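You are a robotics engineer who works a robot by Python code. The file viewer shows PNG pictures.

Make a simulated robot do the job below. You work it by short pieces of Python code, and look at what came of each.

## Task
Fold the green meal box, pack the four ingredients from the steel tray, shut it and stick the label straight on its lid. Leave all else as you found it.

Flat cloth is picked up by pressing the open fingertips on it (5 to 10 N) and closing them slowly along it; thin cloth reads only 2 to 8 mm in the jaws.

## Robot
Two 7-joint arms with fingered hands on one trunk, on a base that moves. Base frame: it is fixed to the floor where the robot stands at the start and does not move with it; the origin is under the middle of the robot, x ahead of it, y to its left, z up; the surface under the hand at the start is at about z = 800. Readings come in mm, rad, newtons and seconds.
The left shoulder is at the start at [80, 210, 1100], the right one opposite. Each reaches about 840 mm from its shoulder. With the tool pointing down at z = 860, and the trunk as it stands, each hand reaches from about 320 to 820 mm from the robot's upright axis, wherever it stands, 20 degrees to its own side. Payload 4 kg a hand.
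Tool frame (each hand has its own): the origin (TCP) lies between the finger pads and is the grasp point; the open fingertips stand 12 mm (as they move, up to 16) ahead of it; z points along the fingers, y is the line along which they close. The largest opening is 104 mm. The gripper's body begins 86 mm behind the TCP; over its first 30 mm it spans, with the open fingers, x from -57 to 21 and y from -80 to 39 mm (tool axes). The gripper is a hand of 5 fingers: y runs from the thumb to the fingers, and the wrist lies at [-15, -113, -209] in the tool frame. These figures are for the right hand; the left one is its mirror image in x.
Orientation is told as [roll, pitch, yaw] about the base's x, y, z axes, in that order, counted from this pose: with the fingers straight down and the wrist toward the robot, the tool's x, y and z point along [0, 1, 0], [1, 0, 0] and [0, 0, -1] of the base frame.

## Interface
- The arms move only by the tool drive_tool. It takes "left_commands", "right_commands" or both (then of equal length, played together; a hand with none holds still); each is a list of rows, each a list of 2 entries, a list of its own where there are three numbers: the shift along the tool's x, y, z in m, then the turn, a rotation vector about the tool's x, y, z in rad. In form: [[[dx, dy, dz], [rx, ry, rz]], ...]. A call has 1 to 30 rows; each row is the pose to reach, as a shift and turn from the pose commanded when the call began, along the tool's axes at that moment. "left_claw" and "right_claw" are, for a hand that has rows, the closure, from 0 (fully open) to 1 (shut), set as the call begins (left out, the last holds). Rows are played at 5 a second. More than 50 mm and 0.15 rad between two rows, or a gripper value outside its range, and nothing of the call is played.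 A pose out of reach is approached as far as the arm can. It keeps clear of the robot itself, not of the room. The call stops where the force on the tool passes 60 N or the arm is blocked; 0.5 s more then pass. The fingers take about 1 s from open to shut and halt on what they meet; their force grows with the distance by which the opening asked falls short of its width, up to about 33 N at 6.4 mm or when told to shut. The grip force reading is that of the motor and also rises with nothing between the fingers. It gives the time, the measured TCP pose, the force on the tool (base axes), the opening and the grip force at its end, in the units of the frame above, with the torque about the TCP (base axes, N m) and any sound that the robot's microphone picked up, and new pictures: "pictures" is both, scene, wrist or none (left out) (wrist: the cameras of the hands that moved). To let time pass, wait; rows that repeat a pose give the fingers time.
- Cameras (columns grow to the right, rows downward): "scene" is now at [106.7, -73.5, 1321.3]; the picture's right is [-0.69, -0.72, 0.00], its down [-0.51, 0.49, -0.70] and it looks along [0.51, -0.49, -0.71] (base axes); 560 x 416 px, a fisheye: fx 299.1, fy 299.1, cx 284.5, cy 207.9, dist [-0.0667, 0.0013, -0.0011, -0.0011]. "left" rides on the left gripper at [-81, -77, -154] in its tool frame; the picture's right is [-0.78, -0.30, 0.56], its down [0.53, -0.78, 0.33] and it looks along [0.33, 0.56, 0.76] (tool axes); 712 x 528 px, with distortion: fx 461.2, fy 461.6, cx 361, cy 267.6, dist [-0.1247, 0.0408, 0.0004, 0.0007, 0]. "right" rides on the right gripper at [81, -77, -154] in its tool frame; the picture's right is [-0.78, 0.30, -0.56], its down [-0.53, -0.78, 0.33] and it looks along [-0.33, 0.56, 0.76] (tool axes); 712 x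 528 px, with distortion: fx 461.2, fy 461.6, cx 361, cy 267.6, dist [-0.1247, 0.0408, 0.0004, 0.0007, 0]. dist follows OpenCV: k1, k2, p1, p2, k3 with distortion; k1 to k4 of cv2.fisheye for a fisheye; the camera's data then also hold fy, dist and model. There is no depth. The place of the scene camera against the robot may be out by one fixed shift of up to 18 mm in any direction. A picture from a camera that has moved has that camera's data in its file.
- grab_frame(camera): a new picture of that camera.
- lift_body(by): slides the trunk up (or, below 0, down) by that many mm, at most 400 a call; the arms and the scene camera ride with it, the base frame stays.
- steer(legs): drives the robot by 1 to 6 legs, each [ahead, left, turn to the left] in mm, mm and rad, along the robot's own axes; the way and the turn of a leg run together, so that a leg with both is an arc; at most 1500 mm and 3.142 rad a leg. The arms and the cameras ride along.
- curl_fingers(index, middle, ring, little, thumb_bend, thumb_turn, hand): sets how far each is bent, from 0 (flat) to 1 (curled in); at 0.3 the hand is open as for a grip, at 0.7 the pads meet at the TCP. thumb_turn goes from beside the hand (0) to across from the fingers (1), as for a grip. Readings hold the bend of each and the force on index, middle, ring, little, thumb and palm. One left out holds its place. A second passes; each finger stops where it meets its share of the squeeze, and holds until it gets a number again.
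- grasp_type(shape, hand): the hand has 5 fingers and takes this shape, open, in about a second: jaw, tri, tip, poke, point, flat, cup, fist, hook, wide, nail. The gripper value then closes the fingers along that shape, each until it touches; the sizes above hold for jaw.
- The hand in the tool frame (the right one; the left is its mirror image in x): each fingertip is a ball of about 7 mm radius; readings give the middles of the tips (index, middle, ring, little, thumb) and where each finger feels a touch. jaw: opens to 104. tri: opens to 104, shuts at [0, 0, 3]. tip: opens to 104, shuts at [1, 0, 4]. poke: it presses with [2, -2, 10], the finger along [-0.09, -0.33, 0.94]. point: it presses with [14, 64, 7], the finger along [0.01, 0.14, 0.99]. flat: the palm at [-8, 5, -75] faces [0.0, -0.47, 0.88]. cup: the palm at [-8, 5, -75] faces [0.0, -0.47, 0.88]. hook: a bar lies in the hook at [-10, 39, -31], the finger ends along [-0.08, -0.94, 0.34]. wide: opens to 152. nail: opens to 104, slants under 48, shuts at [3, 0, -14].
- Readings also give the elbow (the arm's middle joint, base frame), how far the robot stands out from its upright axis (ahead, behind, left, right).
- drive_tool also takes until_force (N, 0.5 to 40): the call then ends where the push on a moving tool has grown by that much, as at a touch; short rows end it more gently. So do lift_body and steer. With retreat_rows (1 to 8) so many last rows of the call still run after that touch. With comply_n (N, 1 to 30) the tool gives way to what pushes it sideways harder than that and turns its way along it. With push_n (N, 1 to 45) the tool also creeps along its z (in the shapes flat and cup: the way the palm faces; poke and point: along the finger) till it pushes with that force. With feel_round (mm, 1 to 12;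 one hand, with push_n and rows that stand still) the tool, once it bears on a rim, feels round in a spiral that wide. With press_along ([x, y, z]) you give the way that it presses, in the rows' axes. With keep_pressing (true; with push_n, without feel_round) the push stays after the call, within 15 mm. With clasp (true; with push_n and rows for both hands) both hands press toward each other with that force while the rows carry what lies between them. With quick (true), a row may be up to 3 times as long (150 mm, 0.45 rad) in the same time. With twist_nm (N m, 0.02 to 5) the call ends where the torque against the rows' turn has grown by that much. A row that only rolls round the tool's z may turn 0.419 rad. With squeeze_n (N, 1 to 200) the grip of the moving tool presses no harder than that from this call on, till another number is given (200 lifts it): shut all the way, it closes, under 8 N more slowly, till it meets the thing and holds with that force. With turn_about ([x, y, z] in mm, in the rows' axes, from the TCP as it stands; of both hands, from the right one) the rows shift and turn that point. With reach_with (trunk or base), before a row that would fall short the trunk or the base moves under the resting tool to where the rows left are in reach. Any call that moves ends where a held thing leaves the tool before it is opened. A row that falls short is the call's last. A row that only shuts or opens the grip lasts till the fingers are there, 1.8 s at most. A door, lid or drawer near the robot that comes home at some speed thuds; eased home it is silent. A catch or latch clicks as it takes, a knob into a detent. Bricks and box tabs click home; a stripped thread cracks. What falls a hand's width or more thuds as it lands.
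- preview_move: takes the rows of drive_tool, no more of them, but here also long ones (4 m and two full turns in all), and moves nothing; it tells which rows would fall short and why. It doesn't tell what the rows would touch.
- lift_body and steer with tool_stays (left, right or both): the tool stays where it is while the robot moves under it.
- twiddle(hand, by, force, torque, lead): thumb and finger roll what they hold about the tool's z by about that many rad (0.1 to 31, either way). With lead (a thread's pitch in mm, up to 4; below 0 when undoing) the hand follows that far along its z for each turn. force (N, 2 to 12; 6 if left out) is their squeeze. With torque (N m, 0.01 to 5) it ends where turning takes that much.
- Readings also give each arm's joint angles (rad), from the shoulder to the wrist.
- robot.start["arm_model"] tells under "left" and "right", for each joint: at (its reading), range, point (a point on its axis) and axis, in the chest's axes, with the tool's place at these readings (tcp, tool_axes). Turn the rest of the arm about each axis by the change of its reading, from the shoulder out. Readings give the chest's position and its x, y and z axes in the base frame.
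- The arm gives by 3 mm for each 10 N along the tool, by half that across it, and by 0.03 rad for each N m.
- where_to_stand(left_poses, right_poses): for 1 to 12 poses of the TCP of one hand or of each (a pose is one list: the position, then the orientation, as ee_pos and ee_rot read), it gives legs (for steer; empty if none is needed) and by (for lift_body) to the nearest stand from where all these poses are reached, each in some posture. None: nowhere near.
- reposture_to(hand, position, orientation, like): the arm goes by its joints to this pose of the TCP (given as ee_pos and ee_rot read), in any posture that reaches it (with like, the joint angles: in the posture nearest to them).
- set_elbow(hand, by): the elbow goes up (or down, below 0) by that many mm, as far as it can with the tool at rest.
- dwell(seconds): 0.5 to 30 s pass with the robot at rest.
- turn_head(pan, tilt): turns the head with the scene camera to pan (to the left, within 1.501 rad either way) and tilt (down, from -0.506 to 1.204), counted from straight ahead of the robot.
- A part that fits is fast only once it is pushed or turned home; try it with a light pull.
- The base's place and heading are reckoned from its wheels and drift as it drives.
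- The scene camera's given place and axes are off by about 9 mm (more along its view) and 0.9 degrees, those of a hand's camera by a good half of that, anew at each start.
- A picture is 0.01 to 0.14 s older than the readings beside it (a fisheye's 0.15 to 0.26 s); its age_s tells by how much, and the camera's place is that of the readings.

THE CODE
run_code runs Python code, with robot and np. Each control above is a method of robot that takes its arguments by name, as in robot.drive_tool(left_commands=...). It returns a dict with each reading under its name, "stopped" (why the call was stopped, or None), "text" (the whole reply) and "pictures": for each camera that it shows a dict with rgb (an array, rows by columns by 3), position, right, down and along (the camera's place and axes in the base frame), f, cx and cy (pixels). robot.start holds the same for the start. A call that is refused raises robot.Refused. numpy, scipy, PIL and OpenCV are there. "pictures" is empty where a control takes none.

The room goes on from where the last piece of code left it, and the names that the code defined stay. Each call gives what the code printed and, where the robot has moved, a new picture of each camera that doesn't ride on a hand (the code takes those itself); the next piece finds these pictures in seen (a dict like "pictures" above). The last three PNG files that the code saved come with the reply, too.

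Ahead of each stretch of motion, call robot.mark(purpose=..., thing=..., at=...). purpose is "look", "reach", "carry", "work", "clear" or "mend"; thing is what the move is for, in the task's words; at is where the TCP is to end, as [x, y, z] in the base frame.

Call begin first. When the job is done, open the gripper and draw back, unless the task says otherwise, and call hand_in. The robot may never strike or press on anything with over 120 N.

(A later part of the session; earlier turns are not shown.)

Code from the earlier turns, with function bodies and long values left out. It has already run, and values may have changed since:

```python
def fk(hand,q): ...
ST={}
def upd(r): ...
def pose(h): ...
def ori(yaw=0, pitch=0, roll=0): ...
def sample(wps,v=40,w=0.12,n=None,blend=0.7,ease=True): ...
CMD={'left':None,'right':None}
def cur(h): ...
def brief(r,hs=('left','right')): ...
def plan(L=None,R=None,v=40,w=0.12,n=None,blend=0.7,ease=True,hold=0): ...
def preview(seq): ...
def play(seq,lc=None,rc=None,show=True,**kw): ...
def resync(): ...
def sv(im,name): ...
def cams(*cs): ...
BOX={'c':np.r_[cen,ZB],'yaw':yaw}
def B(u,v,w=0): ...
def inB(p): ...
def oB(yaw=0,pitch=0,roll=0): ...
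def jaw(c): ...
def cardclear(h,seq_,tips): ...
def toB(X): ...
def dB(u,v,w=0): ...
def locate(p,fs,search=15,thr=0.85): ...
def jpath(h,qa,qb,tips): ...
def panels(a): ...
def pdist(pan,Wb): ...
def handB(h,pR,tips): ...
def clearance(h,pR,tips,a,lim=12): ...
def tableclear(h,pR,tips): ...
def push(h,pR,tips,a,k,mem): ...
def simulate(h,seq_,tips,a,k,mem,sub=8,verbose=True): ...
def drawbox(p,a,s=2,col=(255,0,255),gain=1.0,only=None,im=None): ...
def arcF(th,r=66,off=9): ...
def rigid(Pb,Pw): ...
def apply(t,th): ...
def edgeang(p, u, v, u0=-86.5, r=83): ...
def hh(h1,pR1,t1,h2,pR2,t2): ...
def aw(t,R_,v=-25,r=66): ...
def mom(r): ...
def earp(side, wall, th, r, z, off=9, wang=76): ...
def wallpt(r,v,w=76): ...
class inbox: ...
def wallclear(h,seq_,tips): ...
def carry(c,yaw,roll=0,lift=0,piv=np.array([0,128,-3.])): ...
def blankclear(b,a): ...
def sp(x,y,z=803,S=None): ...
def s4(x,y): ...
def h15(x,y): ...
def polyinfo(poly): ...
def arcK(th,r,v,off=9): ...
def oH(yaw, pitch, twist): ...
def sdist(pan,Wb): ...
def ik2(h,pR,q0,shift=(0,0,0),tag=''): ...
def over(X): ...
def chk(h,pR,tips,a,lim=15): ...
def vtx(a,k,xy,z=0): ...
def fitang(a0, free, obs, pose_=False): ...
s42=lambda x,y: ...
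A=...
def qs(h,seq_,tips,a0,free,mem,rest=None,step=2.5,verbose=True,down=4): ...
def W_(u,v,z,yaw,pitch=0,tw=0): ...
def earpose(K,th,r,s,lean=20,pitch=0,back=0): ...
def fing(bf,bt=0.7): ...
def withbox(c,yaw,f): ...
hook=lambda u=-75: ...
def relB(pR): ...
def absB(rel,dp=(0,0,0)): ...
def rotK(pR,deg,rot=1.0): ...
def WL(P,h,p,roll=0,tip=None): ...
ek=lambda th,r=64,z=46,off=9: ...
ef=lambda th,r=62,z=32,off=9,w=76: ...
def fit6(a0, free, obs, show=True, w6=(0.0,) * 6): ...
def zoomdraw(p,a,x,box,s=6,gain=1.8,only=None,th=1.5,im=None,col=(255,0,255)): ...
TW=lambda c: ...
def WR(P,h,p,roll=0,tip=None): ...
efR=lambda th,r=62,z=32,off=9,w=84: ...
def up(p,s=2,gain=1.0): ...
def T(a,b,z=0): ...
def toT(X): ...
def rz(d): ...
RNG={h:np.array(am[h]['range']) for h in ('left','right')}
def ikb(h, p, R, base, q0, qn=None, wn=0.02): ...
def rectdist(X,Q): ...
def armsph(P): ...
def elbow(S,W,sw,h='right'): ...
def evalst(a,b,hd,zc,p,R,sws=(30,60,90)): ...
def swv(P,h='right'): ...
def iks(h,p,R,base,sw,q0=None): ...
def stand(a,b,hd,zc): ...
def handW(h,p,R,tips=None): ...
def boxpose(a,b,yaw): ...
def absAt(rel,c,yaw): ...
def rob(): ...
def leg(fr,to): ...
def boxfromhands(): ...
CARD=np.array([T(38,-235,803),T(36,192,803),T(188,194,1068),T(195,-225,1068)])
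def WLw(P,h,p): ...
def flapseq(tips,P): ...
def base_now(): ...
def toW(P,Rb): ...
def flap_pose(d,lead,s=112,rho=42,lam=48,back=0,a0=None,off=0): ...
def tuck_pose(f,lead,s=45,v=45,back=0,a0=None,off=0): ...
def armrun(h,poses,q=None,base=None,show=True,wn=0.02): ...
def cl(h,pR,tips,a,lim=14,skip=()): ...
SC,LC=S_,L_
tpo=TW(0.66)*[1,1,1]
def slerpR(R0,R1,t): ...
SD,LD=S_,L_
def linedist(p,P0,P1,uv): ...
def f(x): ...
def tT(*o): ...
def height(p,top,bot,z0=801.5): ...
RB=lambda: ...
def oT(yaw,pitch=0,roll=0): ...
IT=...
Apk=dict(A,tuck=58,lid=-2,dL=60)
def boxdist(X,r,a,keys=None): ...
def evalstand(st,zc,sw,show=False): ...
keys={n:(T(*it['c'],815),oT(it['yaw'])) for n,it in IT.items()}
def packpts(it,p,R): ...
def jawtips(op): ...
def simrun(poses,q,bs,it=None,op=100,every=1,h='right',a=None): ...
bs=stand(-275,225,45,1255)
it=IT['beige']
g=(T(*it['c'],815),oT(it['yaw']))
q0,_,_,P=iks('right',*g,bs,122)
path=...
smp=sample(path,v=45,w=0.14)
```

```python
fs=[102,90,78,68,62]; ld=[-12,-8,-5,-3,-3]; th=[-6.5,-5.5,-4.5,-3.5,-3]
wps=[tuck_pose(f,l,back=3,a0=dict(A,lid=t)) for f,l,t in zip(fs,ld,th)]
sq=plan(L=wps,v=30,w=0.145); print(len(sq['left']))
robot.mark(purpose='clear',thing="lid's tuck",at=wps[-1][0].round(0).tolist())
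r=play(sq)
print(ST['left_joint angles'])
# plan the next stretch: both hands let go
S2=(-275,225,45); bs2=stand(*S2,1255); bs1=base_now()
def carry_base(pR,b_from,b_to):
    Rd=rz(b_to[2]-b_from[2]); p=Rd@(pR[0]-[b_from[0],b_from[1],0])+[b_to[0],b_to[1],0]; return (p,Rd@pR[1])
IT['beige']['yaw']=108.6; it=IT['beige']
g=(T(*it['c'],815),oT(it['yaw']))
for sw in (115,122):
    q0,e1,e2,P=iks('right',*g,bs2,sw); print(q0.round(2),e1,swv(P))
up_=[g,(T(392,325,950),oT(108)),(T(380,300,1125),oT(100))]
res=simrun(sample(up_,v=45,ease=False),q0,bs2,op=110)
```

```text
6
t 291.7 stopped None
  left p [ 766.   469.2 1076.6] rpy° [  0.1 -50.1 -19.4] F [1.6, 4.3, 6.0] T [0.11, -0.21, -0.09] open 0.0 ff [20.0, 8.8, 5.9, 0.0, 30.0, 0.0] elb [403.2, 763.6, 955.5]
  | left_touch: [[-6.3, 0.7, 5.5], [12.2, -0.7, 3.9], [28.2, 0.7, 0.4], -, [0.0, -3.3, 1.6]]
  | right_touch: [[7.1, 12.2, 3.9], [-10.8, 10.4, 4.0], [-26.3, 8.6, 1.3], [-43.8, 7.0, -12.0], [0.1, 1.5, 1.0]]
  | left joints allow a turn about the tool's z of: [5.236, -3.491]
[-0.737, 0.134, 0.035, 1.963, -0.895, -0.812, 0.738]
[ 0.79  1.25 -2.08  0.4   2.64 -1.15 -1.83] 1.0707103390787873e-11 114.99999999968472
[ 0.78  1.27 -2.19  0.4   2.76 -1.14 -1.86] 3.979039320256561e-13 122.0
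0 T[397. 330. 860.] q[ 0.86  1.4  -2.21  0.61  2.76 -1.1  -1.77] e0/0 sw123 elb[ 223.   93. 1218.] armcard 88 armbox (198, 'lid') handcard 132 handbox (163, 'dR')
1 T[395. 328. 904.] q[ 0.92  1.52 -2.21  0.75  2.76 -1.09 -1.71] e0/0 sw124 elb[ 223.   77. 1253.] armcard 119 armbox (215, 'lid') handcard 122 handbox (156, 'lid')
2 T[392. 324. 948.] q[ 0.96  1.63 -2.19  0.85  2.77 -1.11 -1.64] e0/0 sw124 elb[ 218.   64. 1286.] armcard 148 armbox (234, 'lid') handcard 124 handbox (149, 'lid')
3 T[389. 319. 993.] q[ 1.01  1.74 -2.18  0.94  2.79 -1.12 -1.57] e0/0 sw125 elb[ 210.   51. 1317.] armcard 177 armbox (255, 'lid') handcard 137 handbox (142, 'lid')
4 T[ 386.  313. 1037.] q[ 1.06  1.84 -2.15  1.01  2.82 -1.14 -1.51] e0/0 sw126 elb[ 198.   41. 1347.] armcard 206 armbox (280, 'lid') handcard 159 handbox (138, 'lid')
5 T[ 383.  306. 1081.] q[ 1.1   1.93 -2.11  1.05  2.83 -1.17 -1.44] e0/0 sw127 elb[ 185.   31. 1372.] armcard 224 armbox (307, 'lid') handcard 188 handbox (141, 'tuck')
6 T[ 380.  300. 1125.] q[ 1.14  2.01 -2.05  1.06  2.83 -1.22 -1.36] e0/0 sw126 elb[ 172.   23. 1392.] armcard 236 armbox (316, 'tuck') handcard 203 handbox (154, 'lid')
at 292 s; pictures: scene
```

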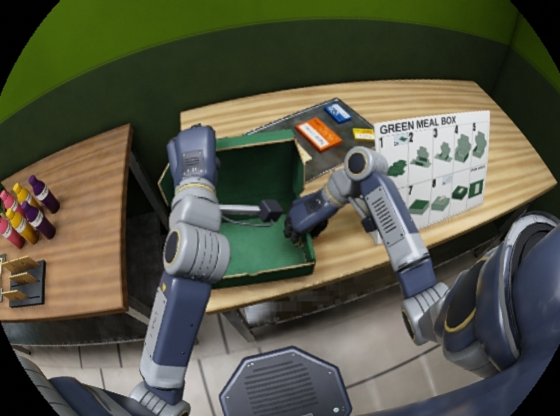

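```python
def robpose(x,y,z,yaw,pitch=0,roll=0,b=None):
    b=b or base_now(); return (rz(b[2])@np.array([x,y,0])+[b[0],b[1],z],ori(b[2]+yaw,pitch,roll))
park=robpose(320,270,1030,-25,35)
p0=pose('left'); CMD['left']=None if False else CMD['left']
a_=dict(A,lid=-3)
wps=[tuck_pose(61,-2,back=6,a0=a_),tuck_pose(60,-3,back=60,a0=a_),(B(-45,110,290),oB(-6,44)),park]
sq=plan(L=wps,v=42,w=0.14); print(len(sq['left']))
for i,pR in enumerate(sq['left']): print(i,toB(pR[0]).round(0),cl('left',pR,tpo,Apk,25))
robot.mark(purpose='clear',thing="lid's tuck",at=park[0].round(0).tolist())
sq['left']=[sq['left'][0][0:0] or cur('left')]+sq['left']
r=play(sq,lc=0.66)
S_,L_,R_=cams('scene','left','right')
sv(drawbox(S_,Apk,2),'a.png'); sv(drawbox(L_,Apk,2,gain=1.2),'b.png')
```

```text
11
0 [ 66.  45. 290.] {'tuck': (24.1, 'M1.0')}
1 [ 38.  50. 308.] {'tuck': (23.8, 'M1.0')}
2 [  8.  68. 306.] {}
3 [-21.  91. 297.] {}
4 [-46. 118. 288.] {}
5 [-65. 149. 277.] {}
6 [-81. 182. 266.] {}
7 [-98. 215. 255.] {}
8 [-114.  248.  244.] {}
9 [-131.  281.  233.] {}
10 [-139.  297.  227.] {}
  ! left off by [  29.9 -190.8   54.5]
t 295.6 stopped None
  left p [ 670.8  588.9 1084.5] rpy° [ -0.3 -42.  -25.9] F [-0.1, 0.5, -0.5] T [0.0, -0.01, -0.02] open 49.6 ff [0.1, 0.0, 0.0, 0.0, 0.0, 0.0] elb [312.5, 877.6, 978.8]
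  | left hand out of reach, approached as far as the arm can: row 7 (row 7: the arm would meet the robot's body; short by 27.0 mm and 0.035 rad)
  | right_touch: [[5.6, 11.8, 4.5], [-11.5, 10.6, 3.8], [-26.9, 9.8, 0.6], [-43.0, 7.1, -11.7], [0.8, 1.5, 0.8]]
  | left joints allow a turn about the tool's z of: [0.0, -4.189]
at 296 s; pictures: scene, a.png, b.png
```

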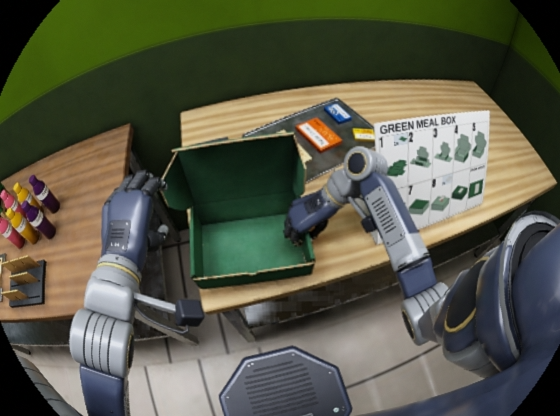

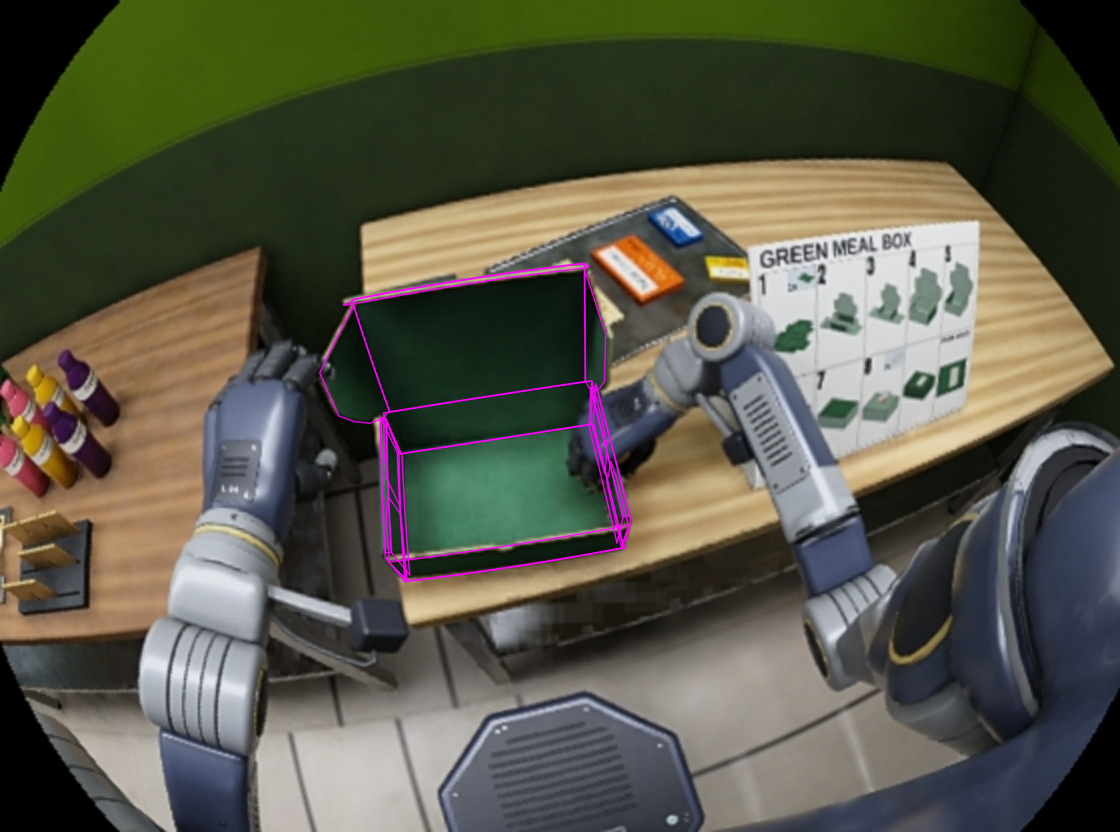

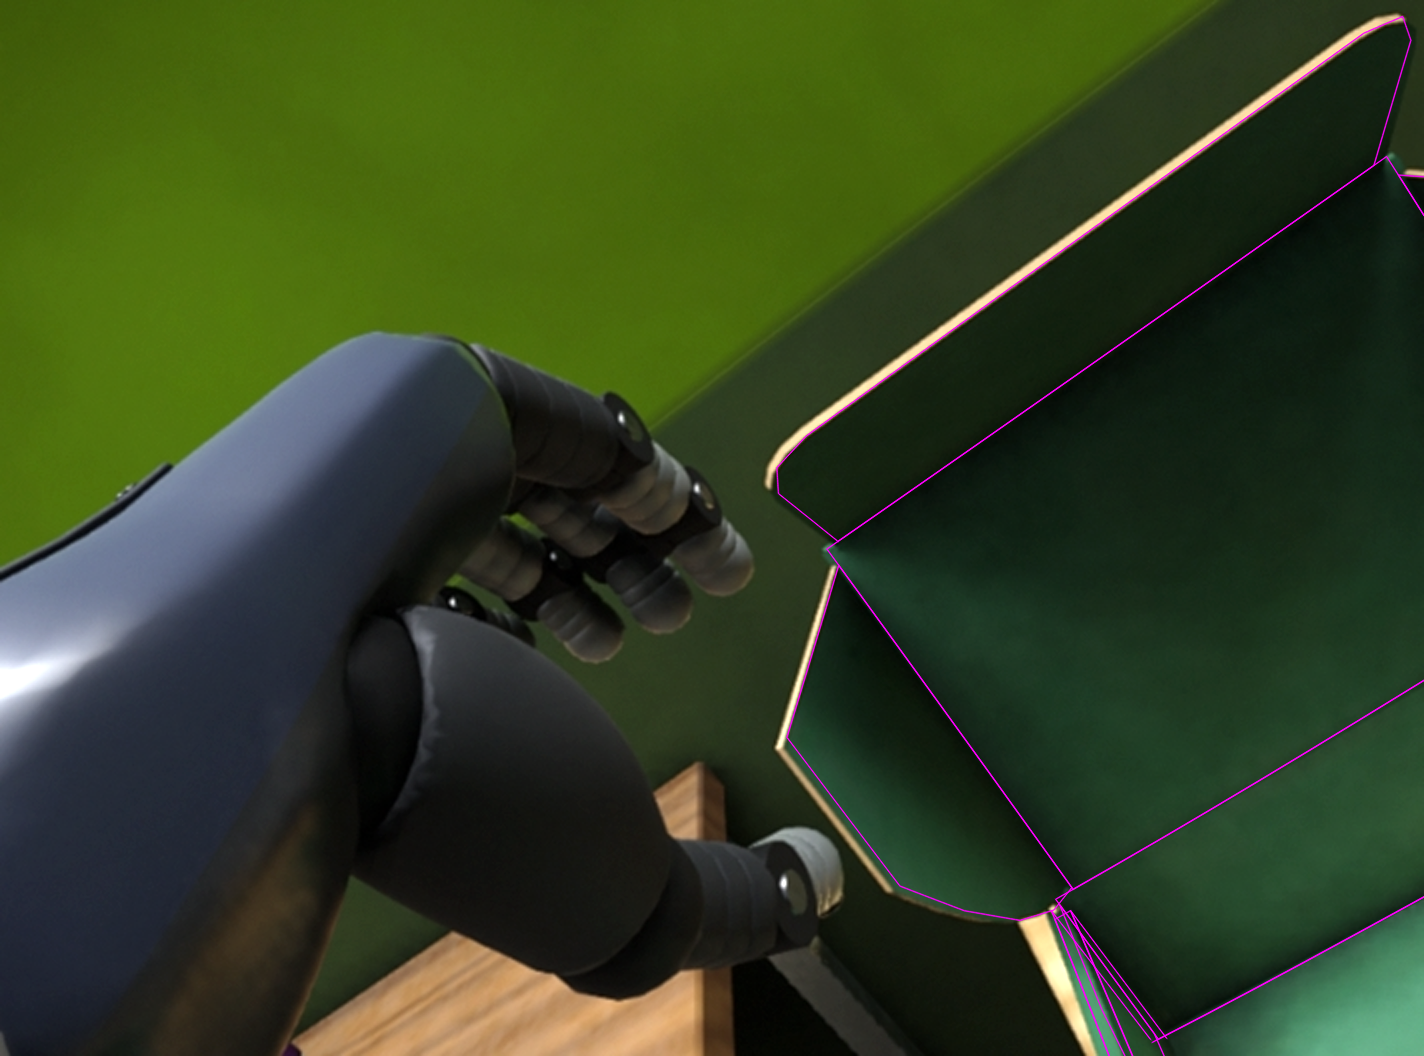

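```python
resync()
A.update(tuck=58,lid=-2,dL=59)
park=robpose(410,290,1000,-30,22)
# right: ready pose, the same relative to the robot as "over the beige pack" at the packing stand
q0,e1,e2,P=iks('right',*g,bs2,114)
ready2=(T(385,305,1125),oT(104))
res=simrun(sample([g,(T(395,328,950),oT(108)),ready2],v=45,ease=False),q0,bs2,op=110,every=3)
qready=res[-1][0]
ready1=carry_base(ready2,bs2,bs1); print('ready at S1',toT(ready1[0]).round(0))
pR=pose('right'); lift=(pR[0]+RB()@np.array([-25,-5,125]),pR[1])
res=simrun(sample([pR,lift],v=45,ease=False),np.array(ST['right_joint angles']),bs1,op=150)
ql=res[-1][0]
def jointpath(h,qa,qb,bs,n=12,op=150,it=None):
    Rb=rz(bs[2]); c=np.array([bs[0],bs[1],bs[3]])
    for t in np.linspace(0,1,n):
        pp,RR,P,_=fk(h,qa+(qb-qa)*t); p=Rb@pp+c; R=Rb@RR; P=P@Rb.T+c; X,r=armsph(P); Xh,rh=handW(h,p,R,jawtips(op))
        print(f"{t:.2f} T{toT(p).round(0)} z{(rz(13.6)@R)[:,2].round(2)} sw{swv(P,h):.0f} elb{toT(P[3]).round(0)} armcard {(rectdist(X,CARD)-r).min():.0f} handcard {(rectdist(Xh,CARD)-rh).min():.0f} handbox {boxdist(Xh,rh,Apk)}")
jointpath('right',ql,qready,bs1)
```

```text
0 T[398. 331. 860.] q[ 0.88  1.37 -2.08  0.6   2.61 -1.12 -1.73] e0/0 sw115 elb[ 220.   87. 1205.] armcard 78 armbox (198, 'lid') handcard 133 handbox (163, 'dR')
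3 T[393. 322. 993.] q[ 1.02  1.67 -2.04  0.9   2.64 -1.17 -1.53] e0/0 sw117 elb[ 212.   46. 1296.] armcard 165 armbox (255, 'lid') handcard 141 handbox (144, 'lid')
6 T[ 385.  305. 1125.] q[ 1.11  1.94 -1.95  0.98  2.72 -1.31 -1.37] e0/0 sw119 elb[ 183.   26. 1371.] armcard 223 armbox (314, 'tuck') handcard 213 handbox (155, 'tuck')
ready at S1 [ 206.  123. 1125.]
0 T[ 85. 364. 865.] q[ 0.9   0.4  -0.9   1.6   0.97 -1.75 -1.35] e0/0 sw20 elb[-184.  231.  975.] armcard 56 armbox (82, 'dR') handcard 54 handbox (1, 'dR')
1 T[ 76. 363. 906.] q[ 0.89  0.45 -0.87  1.7   1.03 -1.85 -1.24] e0/0 sw21 elb[-176.  223.  980.] armcard 80 armbox (101, 'tuck') handcard 76 handbox (-2, 'dR')
2 T[ 68. 362. 948.] q[ 0.87  0.51 -0.83  1.79  1.11 -1.93 -1.12] e0/0 sw22 elb[-163.  211.  988.] armcard 107 armbox (117, 'tuck') handcard 91 handbox (11, 'dR')
0.00 T[ 68. 362. 948.] z[-0.   -0.01 -1.  ] sw22 elb[-163.  211.  988.] armcard 107 handcard 91 handbox (11, 'dR')
0.09 T[ 79. 365. 957.] z[-0.    0.01 -1.  ] sw30 elb[-144.  182. 1009.] armcard 97 handcard 89 handbox (3, 'dR')
0.18 T[ 87. 362. 965.] z[-0.02  0.02 -1.  ] sw38 elb[-129.  154. 1034.] armcard 88 handcard 81 handbox (-1, 'dR')
0.27 T[ 93. 355. 972.] z[-0.05  0.03 -1.  ] sw47 elb[-117.  128. 1063.] armcard 81 handcard 73 handbox (-6, 'dR')
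0.36 T[ 99. 343. 979.] z[-0.09  0.04 -0.99] sw56 elb[-108.  106. 1096.] armcard 75 handcard 65 handbox (-6, 'dR')
0.45 T[107. 327. 987.] z[-0.13  0.04 -0.99] sw65 elb[-103.   87. 1132.] armcard 74 handcard 48 handbox (-9, 'dR')
0.55 T[118. 305. 998.] z[-0.16  0.05 -0.99] sw74 elb[-101.   72. 1171.] armcard 80 handcard 28 handbox (-9, 'dR')
0.64 T[ 132.  279. 1011.] z[-0.18  0.05 -0.98] sw84 elb[-102.   61. 1211.] armcard 93 handcard 14 handbox (-2, 'dR')
0.73 T[ 148.  248. 1029.] z[-0.17  0.06 -0.98] sw93 elb[-106.   55. 1251.] armcard 112 handcard 17 handbox (30, 'dR')
0.82 T[ 167.  211. 1052.] z[-0.14  0.05 -0.99] sw102 elb[-113.   54. 1292.] armcard 139 handcard 23 handbox (68, 'dR')
0.91 T[ 187.  169. 1084.] z[-0.08  0.04 -1.  ] sw111 elb[-122.   59. 1332.] armcard 175 handcard 32 handbox (114, 'lid')
1.00 T[ 206.  123. 1125.] z[ 0. -0. -1.] sw119 elb[-133.   68. 1371.] armcard 220 handcard 55 handbox (178, 'lid')
at 296 s; pictures: none, as the robot has not moved
```

```python
print(toB(pR[0]).round(0))
wpsR=[(B(-32,-128,36),pR[1]),(B(-46,-128,100),pR[1]),(B(-75,-150,190),oB(88,4)),(B(-85,-190,300),oB(80,8))]
smp=sample([pR]+wpsR,v=45)
res=simrun(smp,np.array(ST['right_joint angles']),bs1,op=150)
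ql=res[-1][0]
jointpath('right',ql,qready,bs1,n=9)
```

```text
[  -7. -130.   20.]
0 T[ 77. 368. 836.] q[ 0.93  0.33 -0.92  1.57  0.91 -1.71 -1.42] e0/0 sw18 elb[-199.  245.  968.] armcard 52 armbox (74, 'dR') handcard 50 handbox (2, 'iR')
1 T[ 61. 370. 875.] q[ 0.95  0.33 -0.91  1.71  0.93 -1.82 -1.33] e0/0 sw17 elb[-202.  246.  968.] armcard 81 armbox (90, 'dR') handcard 78 handbox (15, 'dR')
2 T[ 50. 367. 917.] q[ 0.96  0.36 -0.87  1.83  1.01 -1.91 -1.22] e0/0 sw17 elb[-197.  238.  971.] armcard 107 armbox (118, 'tuck') handcard 96 handbox (25, 'dR')
3 T[ 36. 359. 958.] q[ 1.01  0.41 -0.84  1.94  1.12 -1.98 -1.09] e0/0 sw18 elb[-194.  226.  975.] armcard 137 armbox (152, 'tuck') handcard 111 handbox (44, 'dR')
4 T[ 24. 349. 999.] q[ 1.11  0.52 -0.88  2.02  1.31 -1.98 -0.93] e0/0 sw23 elb[-191.  195.  989.] armcard 170 armbox (190, 'tuck') handcard 130 handbox (60, 'dR')
5 T[  18.  335. 1041.] q[ 1.15  0.64 -0.83  2.05  1.48 -1.98 -0.78] e0/0 sw26 elb[-183.  164. 1008.] armcard 204 armbox (228, 'tuck') handcard 150 handbox (75, 'dR')
6 T[  13.  320. 1082.] q[ 1.17  0.77 -0.74  2.06  1.65 -1.98 -0.65] e0/0 sw28 elb[-174.  137. 1030.] armcard 232 armbox (267, 'tuck') handcard 172 handbox (80, 'tuck')
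7 T[  10.  313. 1103.] q[ 1.18  0.83 -0.69  2.06  1.72 -1.98 -0.59] e0/0 sw29 elb[-170.  124. 1042.] armcard 245 armbox (285, 'tuck') handcard 184 handbox (87, 'tuck')
0.00 T[  10.  313. 1103.] z[ 0.04  0.13 -0.99] sw29 elb[-170.  124. 1042.] armcard 245 handcard 184 handbox (87, 'tuck')
0.12 T[  21.  322. 1105.] z[-0.04  0.15 -0.99] sw39 elb[-159.   98. 1075.] armcard 221 handcard 167 handbox (84, 'tuck')
0.25 T[  33.  325. 1103.] z[-0.13  0.16 -0.98] sw50 elb[-150.   76. 1113.] armcard 200 handcard 151 handbox (75, 'tuck')
0.38 T[  50.  323. 1099.] z[-0.2   0.17 -0.96] sw61 elb[-142.   59. 1153.] armcard 179 handcard 133 handbox (58, 'tuck')
0.50 T[  73.  311. 1094.] z[-0.25  0.18 -0.95] sw73 elb[-136.   49. 1196.] armcard 162 handcard 111 handbox (32, 'tuck')
0.62 T[ 102.  287. 1088.] z[-0.25  0.19 -0.95] sw84 elb[-132.   44. 1240.] armcard 153 handcard 85 handbox (18, 'tuck')
0.75 T[ 136.  248. 1087.] z[-0.21  0.17 -0.96] sw96 elb[-130.   46. 1285.] armcard 158 handcard 64 handbox (42, 'tuck')
0.88 T[ 173.  193. 1097.] z[-0.12  0.11 -0.99] sw108 elb[-130.   54. 1329.] armcard 180 handcard 49 handbox (98, 'tuck')
1.00 T[ 206.  123. 1125.] z[ 0. -0. -1.] sw119 elb[-133.   68. 1371.] armcard 220 handcard 55 handbox (178, 'lid')
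at 296 s; pictures: none, as the robot has not moved
```

```python
wpsR=[(B(-32,-128,36),pR[1]),(B(-46,-128,100),pR[1]),(B(-72,-150,190),oB(86,3)),(T(40,270,1110),oT(72,4)),(ready1[0]+[0,0,10],ready1[1])]
sq=plan(L=[(T(55,720,1040),oT(-22,30)),park],R=wpsR,v=44,w=0.14); print(len(sq['right']),len(sq['left']))
res=simrun(sq['right'],np.array(ST['right_joint angles']),bs1,op=150,every=2)
for i,pRr in enumerate(sq['left'][::3]): print(i,toT(pRr[0]).round(0),cl('left',pRr,tpo,Apk,25))
preview(sq)
```

```text
14 14
0 T[ 77. 368. 836.] q[ 0.93  0.33 -0.92  1.57  0.91 -1.71 -1.42] e0/0 sw18 elb[-199.  245.  969.] armcard 52 armbox (74, 'dR') handcard 49 handbox (2, 'iR')
2 T[ 51. 368. 914.] q[ 0.95  0.36 -0.88  1.82  1.   -1.9  -1.22] e0/0 sw17 elb[-197.  239.  971.] armcard 106 armbox (116, 'tuck') handcard 96 handbox (24, 'dR')
4 T[ 30. 347. 994.] q[ 1.08  0.5  -0.86  2.01  1.25 -1.98 -0.93] e0/0 sw22 elb[-189.  199.  987.] armcard 166 armbox (184, 'tuck') handcard 125 handbox (52, 'dR')
6 T[  35.  302. 1065.] q[ 1.15  0.79 -0.78  1.98  1.55 -1.98 -0.74] e0/0 sw30 elb[-169.  134. 1034.] armcard 213 armbox (255, 'tuck') handcard 144 handbox (60, 'tuck')
8 T[  63.  250. 1113.] q[ 1.16  1.   -0.7   1.79  1.66 -1.98 -0.71] e0/0 sw33 elb[-153.   95. 1082.] armcard 229 armbox (304, 'tuck') handcard 134 handbox (73, 'tuck')
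10 T[ 126.  194. 1123.] q[ 1.1   1.15 -0.69  1.47  1.58 -1.93 -0.85] e0/0 sw36 elb[-127.   80. 1121.] armcard 209 armbox (322, 'tuck') handcard 79 handbox (103, 'tuck')
12 T[ 190.  137. 1133.] q[ 1.    1.32 -0.71  1.09  1.5  -1.87 -1.01] e0/0 sw40 elb[ -95.   76. 1168.] armcard 199 armbox (333, 'dR') handcard 66 handbox (166, 'lid')
13 T[ 206.  123. 1135.] q[ 0.97  1.37 -0.71  0.97  1.49 -1.85 -1.06] e0/0 sw41 elb[ -85.   77. 1182.] armcard 198 armbox (330, 'tuck') handcard 64 handbox (182, 'lid')
0 [  75.  632. 1081.] {}
1 [  65.  678. 1060.] {}
2 [  60.  724. 1039.] {}
3 [  73.  769. 1021.] {}
4 [  90.  815. 1003.] {}
left hand would fall short: row 1, 2, 3, 4, 5, 6, 7, 8, 9, 10, 11, 12, 13, 14 (row 1: the arm would meet the robot's body; short by 8.0 mm and 0.017 rad; another posture of the arm reaches the last pose; with reach_with the robot looks for a place from which the rows are in reach)
left fingertips at the last pose, as now bent (base frame): [[751.0, 749.0, 1007.0], [763.0, 762.0, 1007.0], [773.0, 775.0, 1010.0], [782.0, 788.0, 1022.0], [710.0, 797.0, 982.0]]
right fingertips at the last pose, as now bent (base frame): [[688.0, 88.0, 1131.0], [698.0, 76.0, 1131.0], [709.0, 64.0, 1135.0], [720.0, 51.0, 1148.0], [677.0, 71.0, 1135.0]]
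at 296 s; pictures: scene
```

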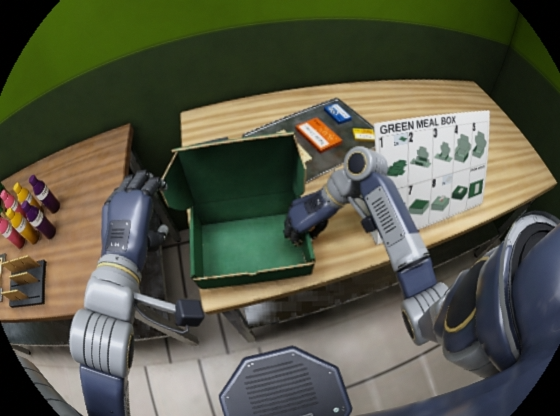

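```python
print(ST['left_joint angles'],toT(pose('left')[0]))
park=robpose(430,300,965,-25,28)
sq=plan(L=[(T(84,660,1010),oT(-15,35)),park],R=wpsR,v=44,w=0.14); print(len(sq['right']),len(sq['left']))
for i,pRr in enumerate(sq['left'][::2]): print(i,toT(pRr[0]).round(0),cl('left',pRr,tpo,Apk,30))
preview(sq)
```

```text
[-0.674, -0.368, 0.134, 2.52, -0.421, -0.846, 0.408] [  76.81  624.47 1084.5 ]
14 14
0 [  78.  629. 1075.] {}
1 [  81.  646. 1039.] {}
2 [  86.  671. 1011.] {}
3 [ 92. 707. 998.] {}
4 [ 98. 745. 988.] {}
5 [105. 784. 978.] {}
6 [111. 823. 968.] {}
every row is in reach
left fingertips at the last pose, as now bent (base frame): [[774.0, 757.0, 975.0], [785.0, 770.0, 975.0], [794.0, 784.0, 978.0], [800.0, 799.0, 990.0], [731.0, 799.0, 944.0]]
right fingertips at the last pose, as now bent (base frame): [[688.0, 88.0, 1131.0], [698.0, 76.0, 1131.0], [709.0, 64.0, 1135.0], [720.0, 51.0, 1148.0], [677.0, 71.0, 1135.0]]
at 296 s; pictures: scene
```

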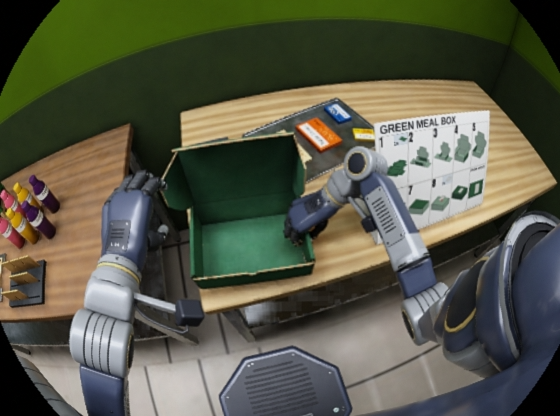

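```python
robot.mark(purpose='clear',thing='green meal box',at=ready1[0].round(0).tolist())
r=robot.grasp_type(shape='wide',hand='right'); upd(r); resync(); brief(r,('right',))
print(r['right_fingertips'])
pR=pose('right')
sq=plan(L=[(T(84,660,1010),oT(-15,35)),park],R=wpsR,v=44,w=0.14)
r=play(sq)
print(ST['right_joint angles'])
pp,RR,P,_=fk('right',ST['right_joint angles']); print('swivel',swv(P),toT(ST['right_elbow']))
S_,L_,R_=cams('scene','left','right')
sv(drawbox(S_,A,2),'a.png'); sv(up(R_),'b.png')
```

```text
t 296.5 stopped None
  right p [624.9 332.4 822.7] rpy° [ 0.2  0.8 75.4] F [-0.7, 0.5, -0.7] T [-0.02, -0.01, -0.01] open 145.2 ff [0.0, 0.0, 0.0, 0.0, 0.0, 0.0] elb [320.0, 275.9, 971.0]
[[5.6, 78.8, -11.8], [-10.6, 77.7, -8.7], [-27.6, 79.1, -13.7], [-45.7, 70.6, -29.5], [-0.9, -80.2, -11.4]]
  ! right off by [ 2.4  2.2 -1.7]
t 300.5 stopped None
  left p [754.2 782.  963.5] rpy° [  0.2 -28.  -38.6] F [0.2, -0.4, -0.4] T [0.02, 0.04, -0.05] open 49.6 ff [0.1, 0.0, 0.0, 0.0, 0.0, 0.0] elb [334.2, 1043.6, 1120.6]
  right p [ 681.1   73.1 1133.3] rpy° [-0.1  0.  45.8] F [-0.5, 0.1, -0.3] T [-0.01, 0.02, -0.04] open 151.7 ff [0.0, 0.0, 0.0, 0.0, 0.0, 0.0] elb [356.4, 79.0, 1212.1]
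  | left joints allow a turn about the tool's z of: [1.92, 0.0]
  | right joints allow a turn about the tool's z of: [2.618, -0.524]
[1.061, 1.475, -0.981, 0.986, 1.747, -1.714, -1.058]
swivel 57.22527028289255 [-108.87   54.94 1212.1 ]
at 300 s; pictures: scene, a.png, b.png
```

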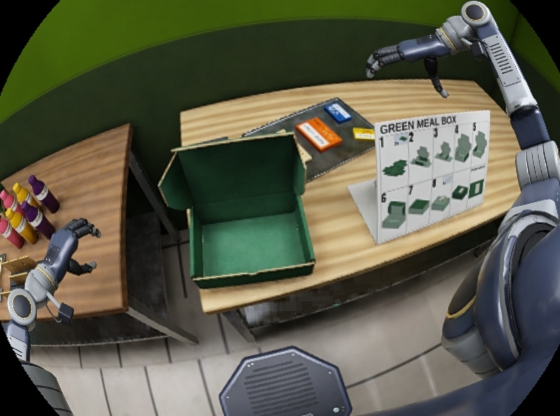

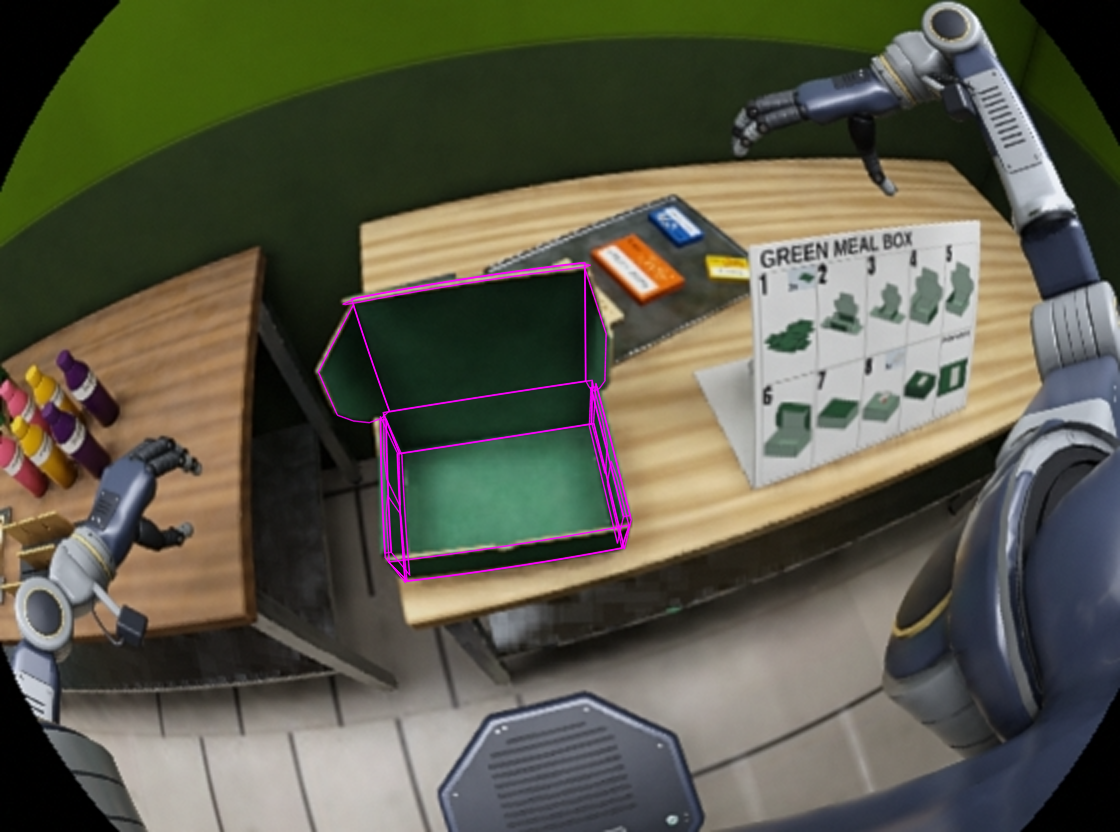

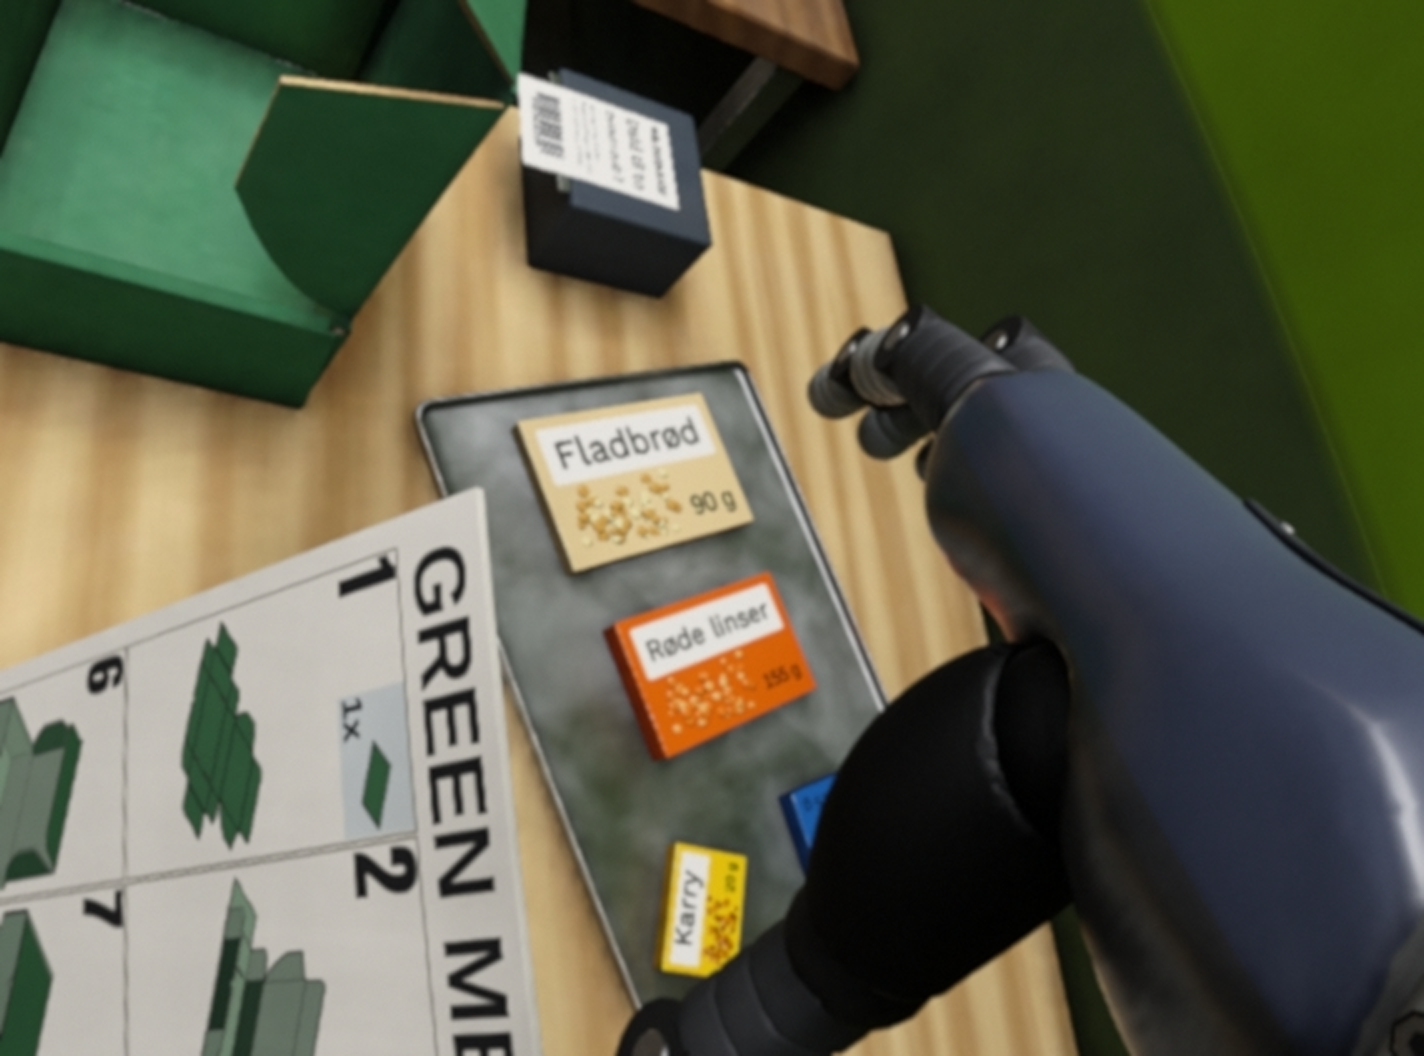

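```python
RE,SF=R_,S_
print('card TL',tT((RE,484/2,487/2),(SF,748/2,246/2)))
print('be NR',tT((RE,574/2,570/2),(SF,311.7,157.3)),'be FL',tT((RE,700/2,393/2),(LC,510,205),(LD,571,230.8)),'be FR',tT((RE,753/2,520/2),(LC,564,189),(LD,625,167.7)))
print('or',tT((RE,616/2,622/2),(SF,321,150)),tT((RE,667/2,756/2),(SF,342,139.3)),tT((RE,769/2,572/2),(LC,588.5,186.5),(LD,652.5,143.8)))
print('ye',tT((RE,677/2,842/2),(SF,354.8,139)),tT((RE,747/2,853/2),(SF,352,127.5)))
print('label',tT((RE,519/2,72/2),(LC,833/2,606/2)),tT((RE,668/2,124/2),(LC,779/2,390/2)),tT((RE,679/2,210/2),(LC,924/2,393/2)))
print('disp',tT((RE,710/2,243/2),(LC,945/2,359/2)),tT((RE,571/2,203/2),(LC,1006/2,535/2)))
robot.mark(purpose='reach',thing='flatbread pack',at=g[0].round(0).tolist())
r=robot.set_elbow(hand='right',by=160); upd(r); brief(r,('right',))
pp,RR,P,_=fk('right',ST['right_joint angles']); print(ST['right_joint angles'],'swivel',swv(P),toT(ST['right_elbow']))
```

```text
card TL (array([ 186.9,  199.7, 1066. ]), array([0.4, 0.4]))
be NR (array([340.6, 263.7, 817.4]), array([0.9, 0.9])) be FL (array([454.7, 403.5, 814.4]), array([0.8, 0.4, 0.8])) be FR (array([483.9, 308.5, 815.2]), array([0.9, 0.7, 1.2]))
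or (array([359.9, 229.5, 822.6]), array([1.4, 1.4])) (array([384.6, 149.5, 824.2]), array([0.2, 0.2])) (array([486.4, 268.9, 819.6]), array([0.5, 0.7, 1. ]))
ye (array([391. , 100.2, 810.8]), array([1., 1.])) (array([437.1,  88.6, 816.8]), array([0.5, 0.5]))
label (array([300.2, 585.4, 874.2]), array([0.4, 0.4])) (array([414.7, 585.1, 874.6]), array([0.6, 0.6])) (array([414.5, 508.3, 874.1]), array([0.2, 0.2]))
disp (array([438.1, 488.2, 873.3]), array([0.7, 0.7])) (array([332.5, 489.6, 871.4]), array([0.4, 0.4]))
t 301.8 stopped None
  right p [ 680.7   73.2 1133.1] rpy° [-0.1  0.1 45.8] F [-0.7, 0.5, -0.3] T [0.0, -0.03, 0.02] open 151.7 ff [0.0, 0.0, 0.0, 0.0, 0.0, 0.1] elb [325.9, 74.5, 1307.3]
  | right hand out of reach, approached as far as the arm can: row 1
[1.152, 1.745, -1.527, 0.988, 2.292, -1.45, -1.185] swivel 92.590237042383 [-137.46   43.39 1307.3 ]
at 302 s; pictures: scene
```

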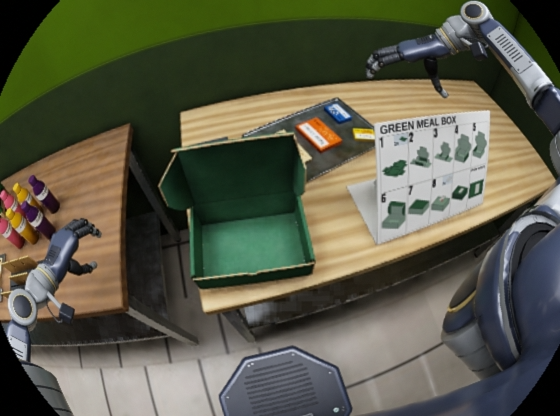

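```python
print([l for l in r['text'].split('\n') if not l.startswith(('left_','right_'))])
r=robot.set_elbow(hand='right',by=68); upd(r); brief(r,('right',))
pp,RR,P,_=fk('right',ST['right_joint angles']); print(ST['right_joint angles'],'swivel',swv(P),toT(ST['right_elbow']))
```

```text
['time_s: 301.8', 'right hand out of reach, approached as far as the arm can: row 1', 'trunk travel left (down, up): [-630.0, 210.0]', 'robot x, y, heading: [261.0, 597.2, -0.233]', 'stands out: [615.0, 270.0, 521.0, 568.0]', 'chest position: [266.8, 591.9, 1255.2]', 'chest axes: [[0.972, -0.2349, -0.0016], [0.2349, 0.972, 0.0001], [0.0015, -0.0005, 1.0]]', 'head pan, tilt: [-0.269, 0.979]']
t 302.2 stopped None
  right p [ 680.8   73.  1133.3] rpy° [-0.1  0.  45.8] F [0.3, -0.7, 0.8] T [-0.01, 0.0, 0.01] open 151.7 ff [0.0, 0.0, 0.0, 0.0, 0.0, 0.0] elb [324.9, 76.1, 1305.7]
  | right hand out of reach, approached as far as the arm can: row 1
[1.152, 1.744, -1.524, 0.988, 2.29, -1.45, -1.185] swivel 92.4115531167642 [-138.81   44.71 1305.7 ]
at 302 s; pictures: scene
```

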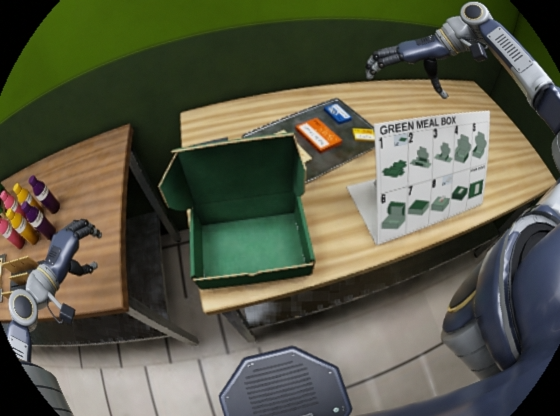

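```python
CARD=np.array([T(38,-235,803),T(36,194,803),T(187,199,1067),T(195,-225,1067)])
lg=leg(rob(),S2); print(lg)
r=robot.steer(legs=[lg]); upd(r); resync(); brief(r)
print(rob(),toT(pose('right')[0]))
S_,L_,R_=cams('scene','left','right')
sv(drawbox(S_,A,2),'a.png'); sv(drawbox(R_,A,2),'b.png')
```

```text
[-76.9, -313.8, 0.781]
t 305.8 stopped None
  left p [450.  768.2 961.6] rpy° [  0.1 -28.    6.5] F [0.4, -0.5, -0.3] T [0.02, 0.0, 0.02] open 49.6 ff [0.0, 0.1, 0.0, 0.1, 0.1, 0.0] elb [-31.5, 656.4, 1119.7]
  right p [ 901.6  215.3 1134. ] rpy° [-0.1  0.1 90.9] F [-0.5, 0.0, 0.3] T [-0.03, -0.01, 0.01] open 151.7 ff [0.1, 0.0, 0.0, 0.0, 0.0, 0.0] elb [655.4, -34.0, 1280.5]
[-274.04  227.34   45.06] [ 388.99  315.62 1134.  ]
at 306 s; pictures: scene, a.png, b.png
```

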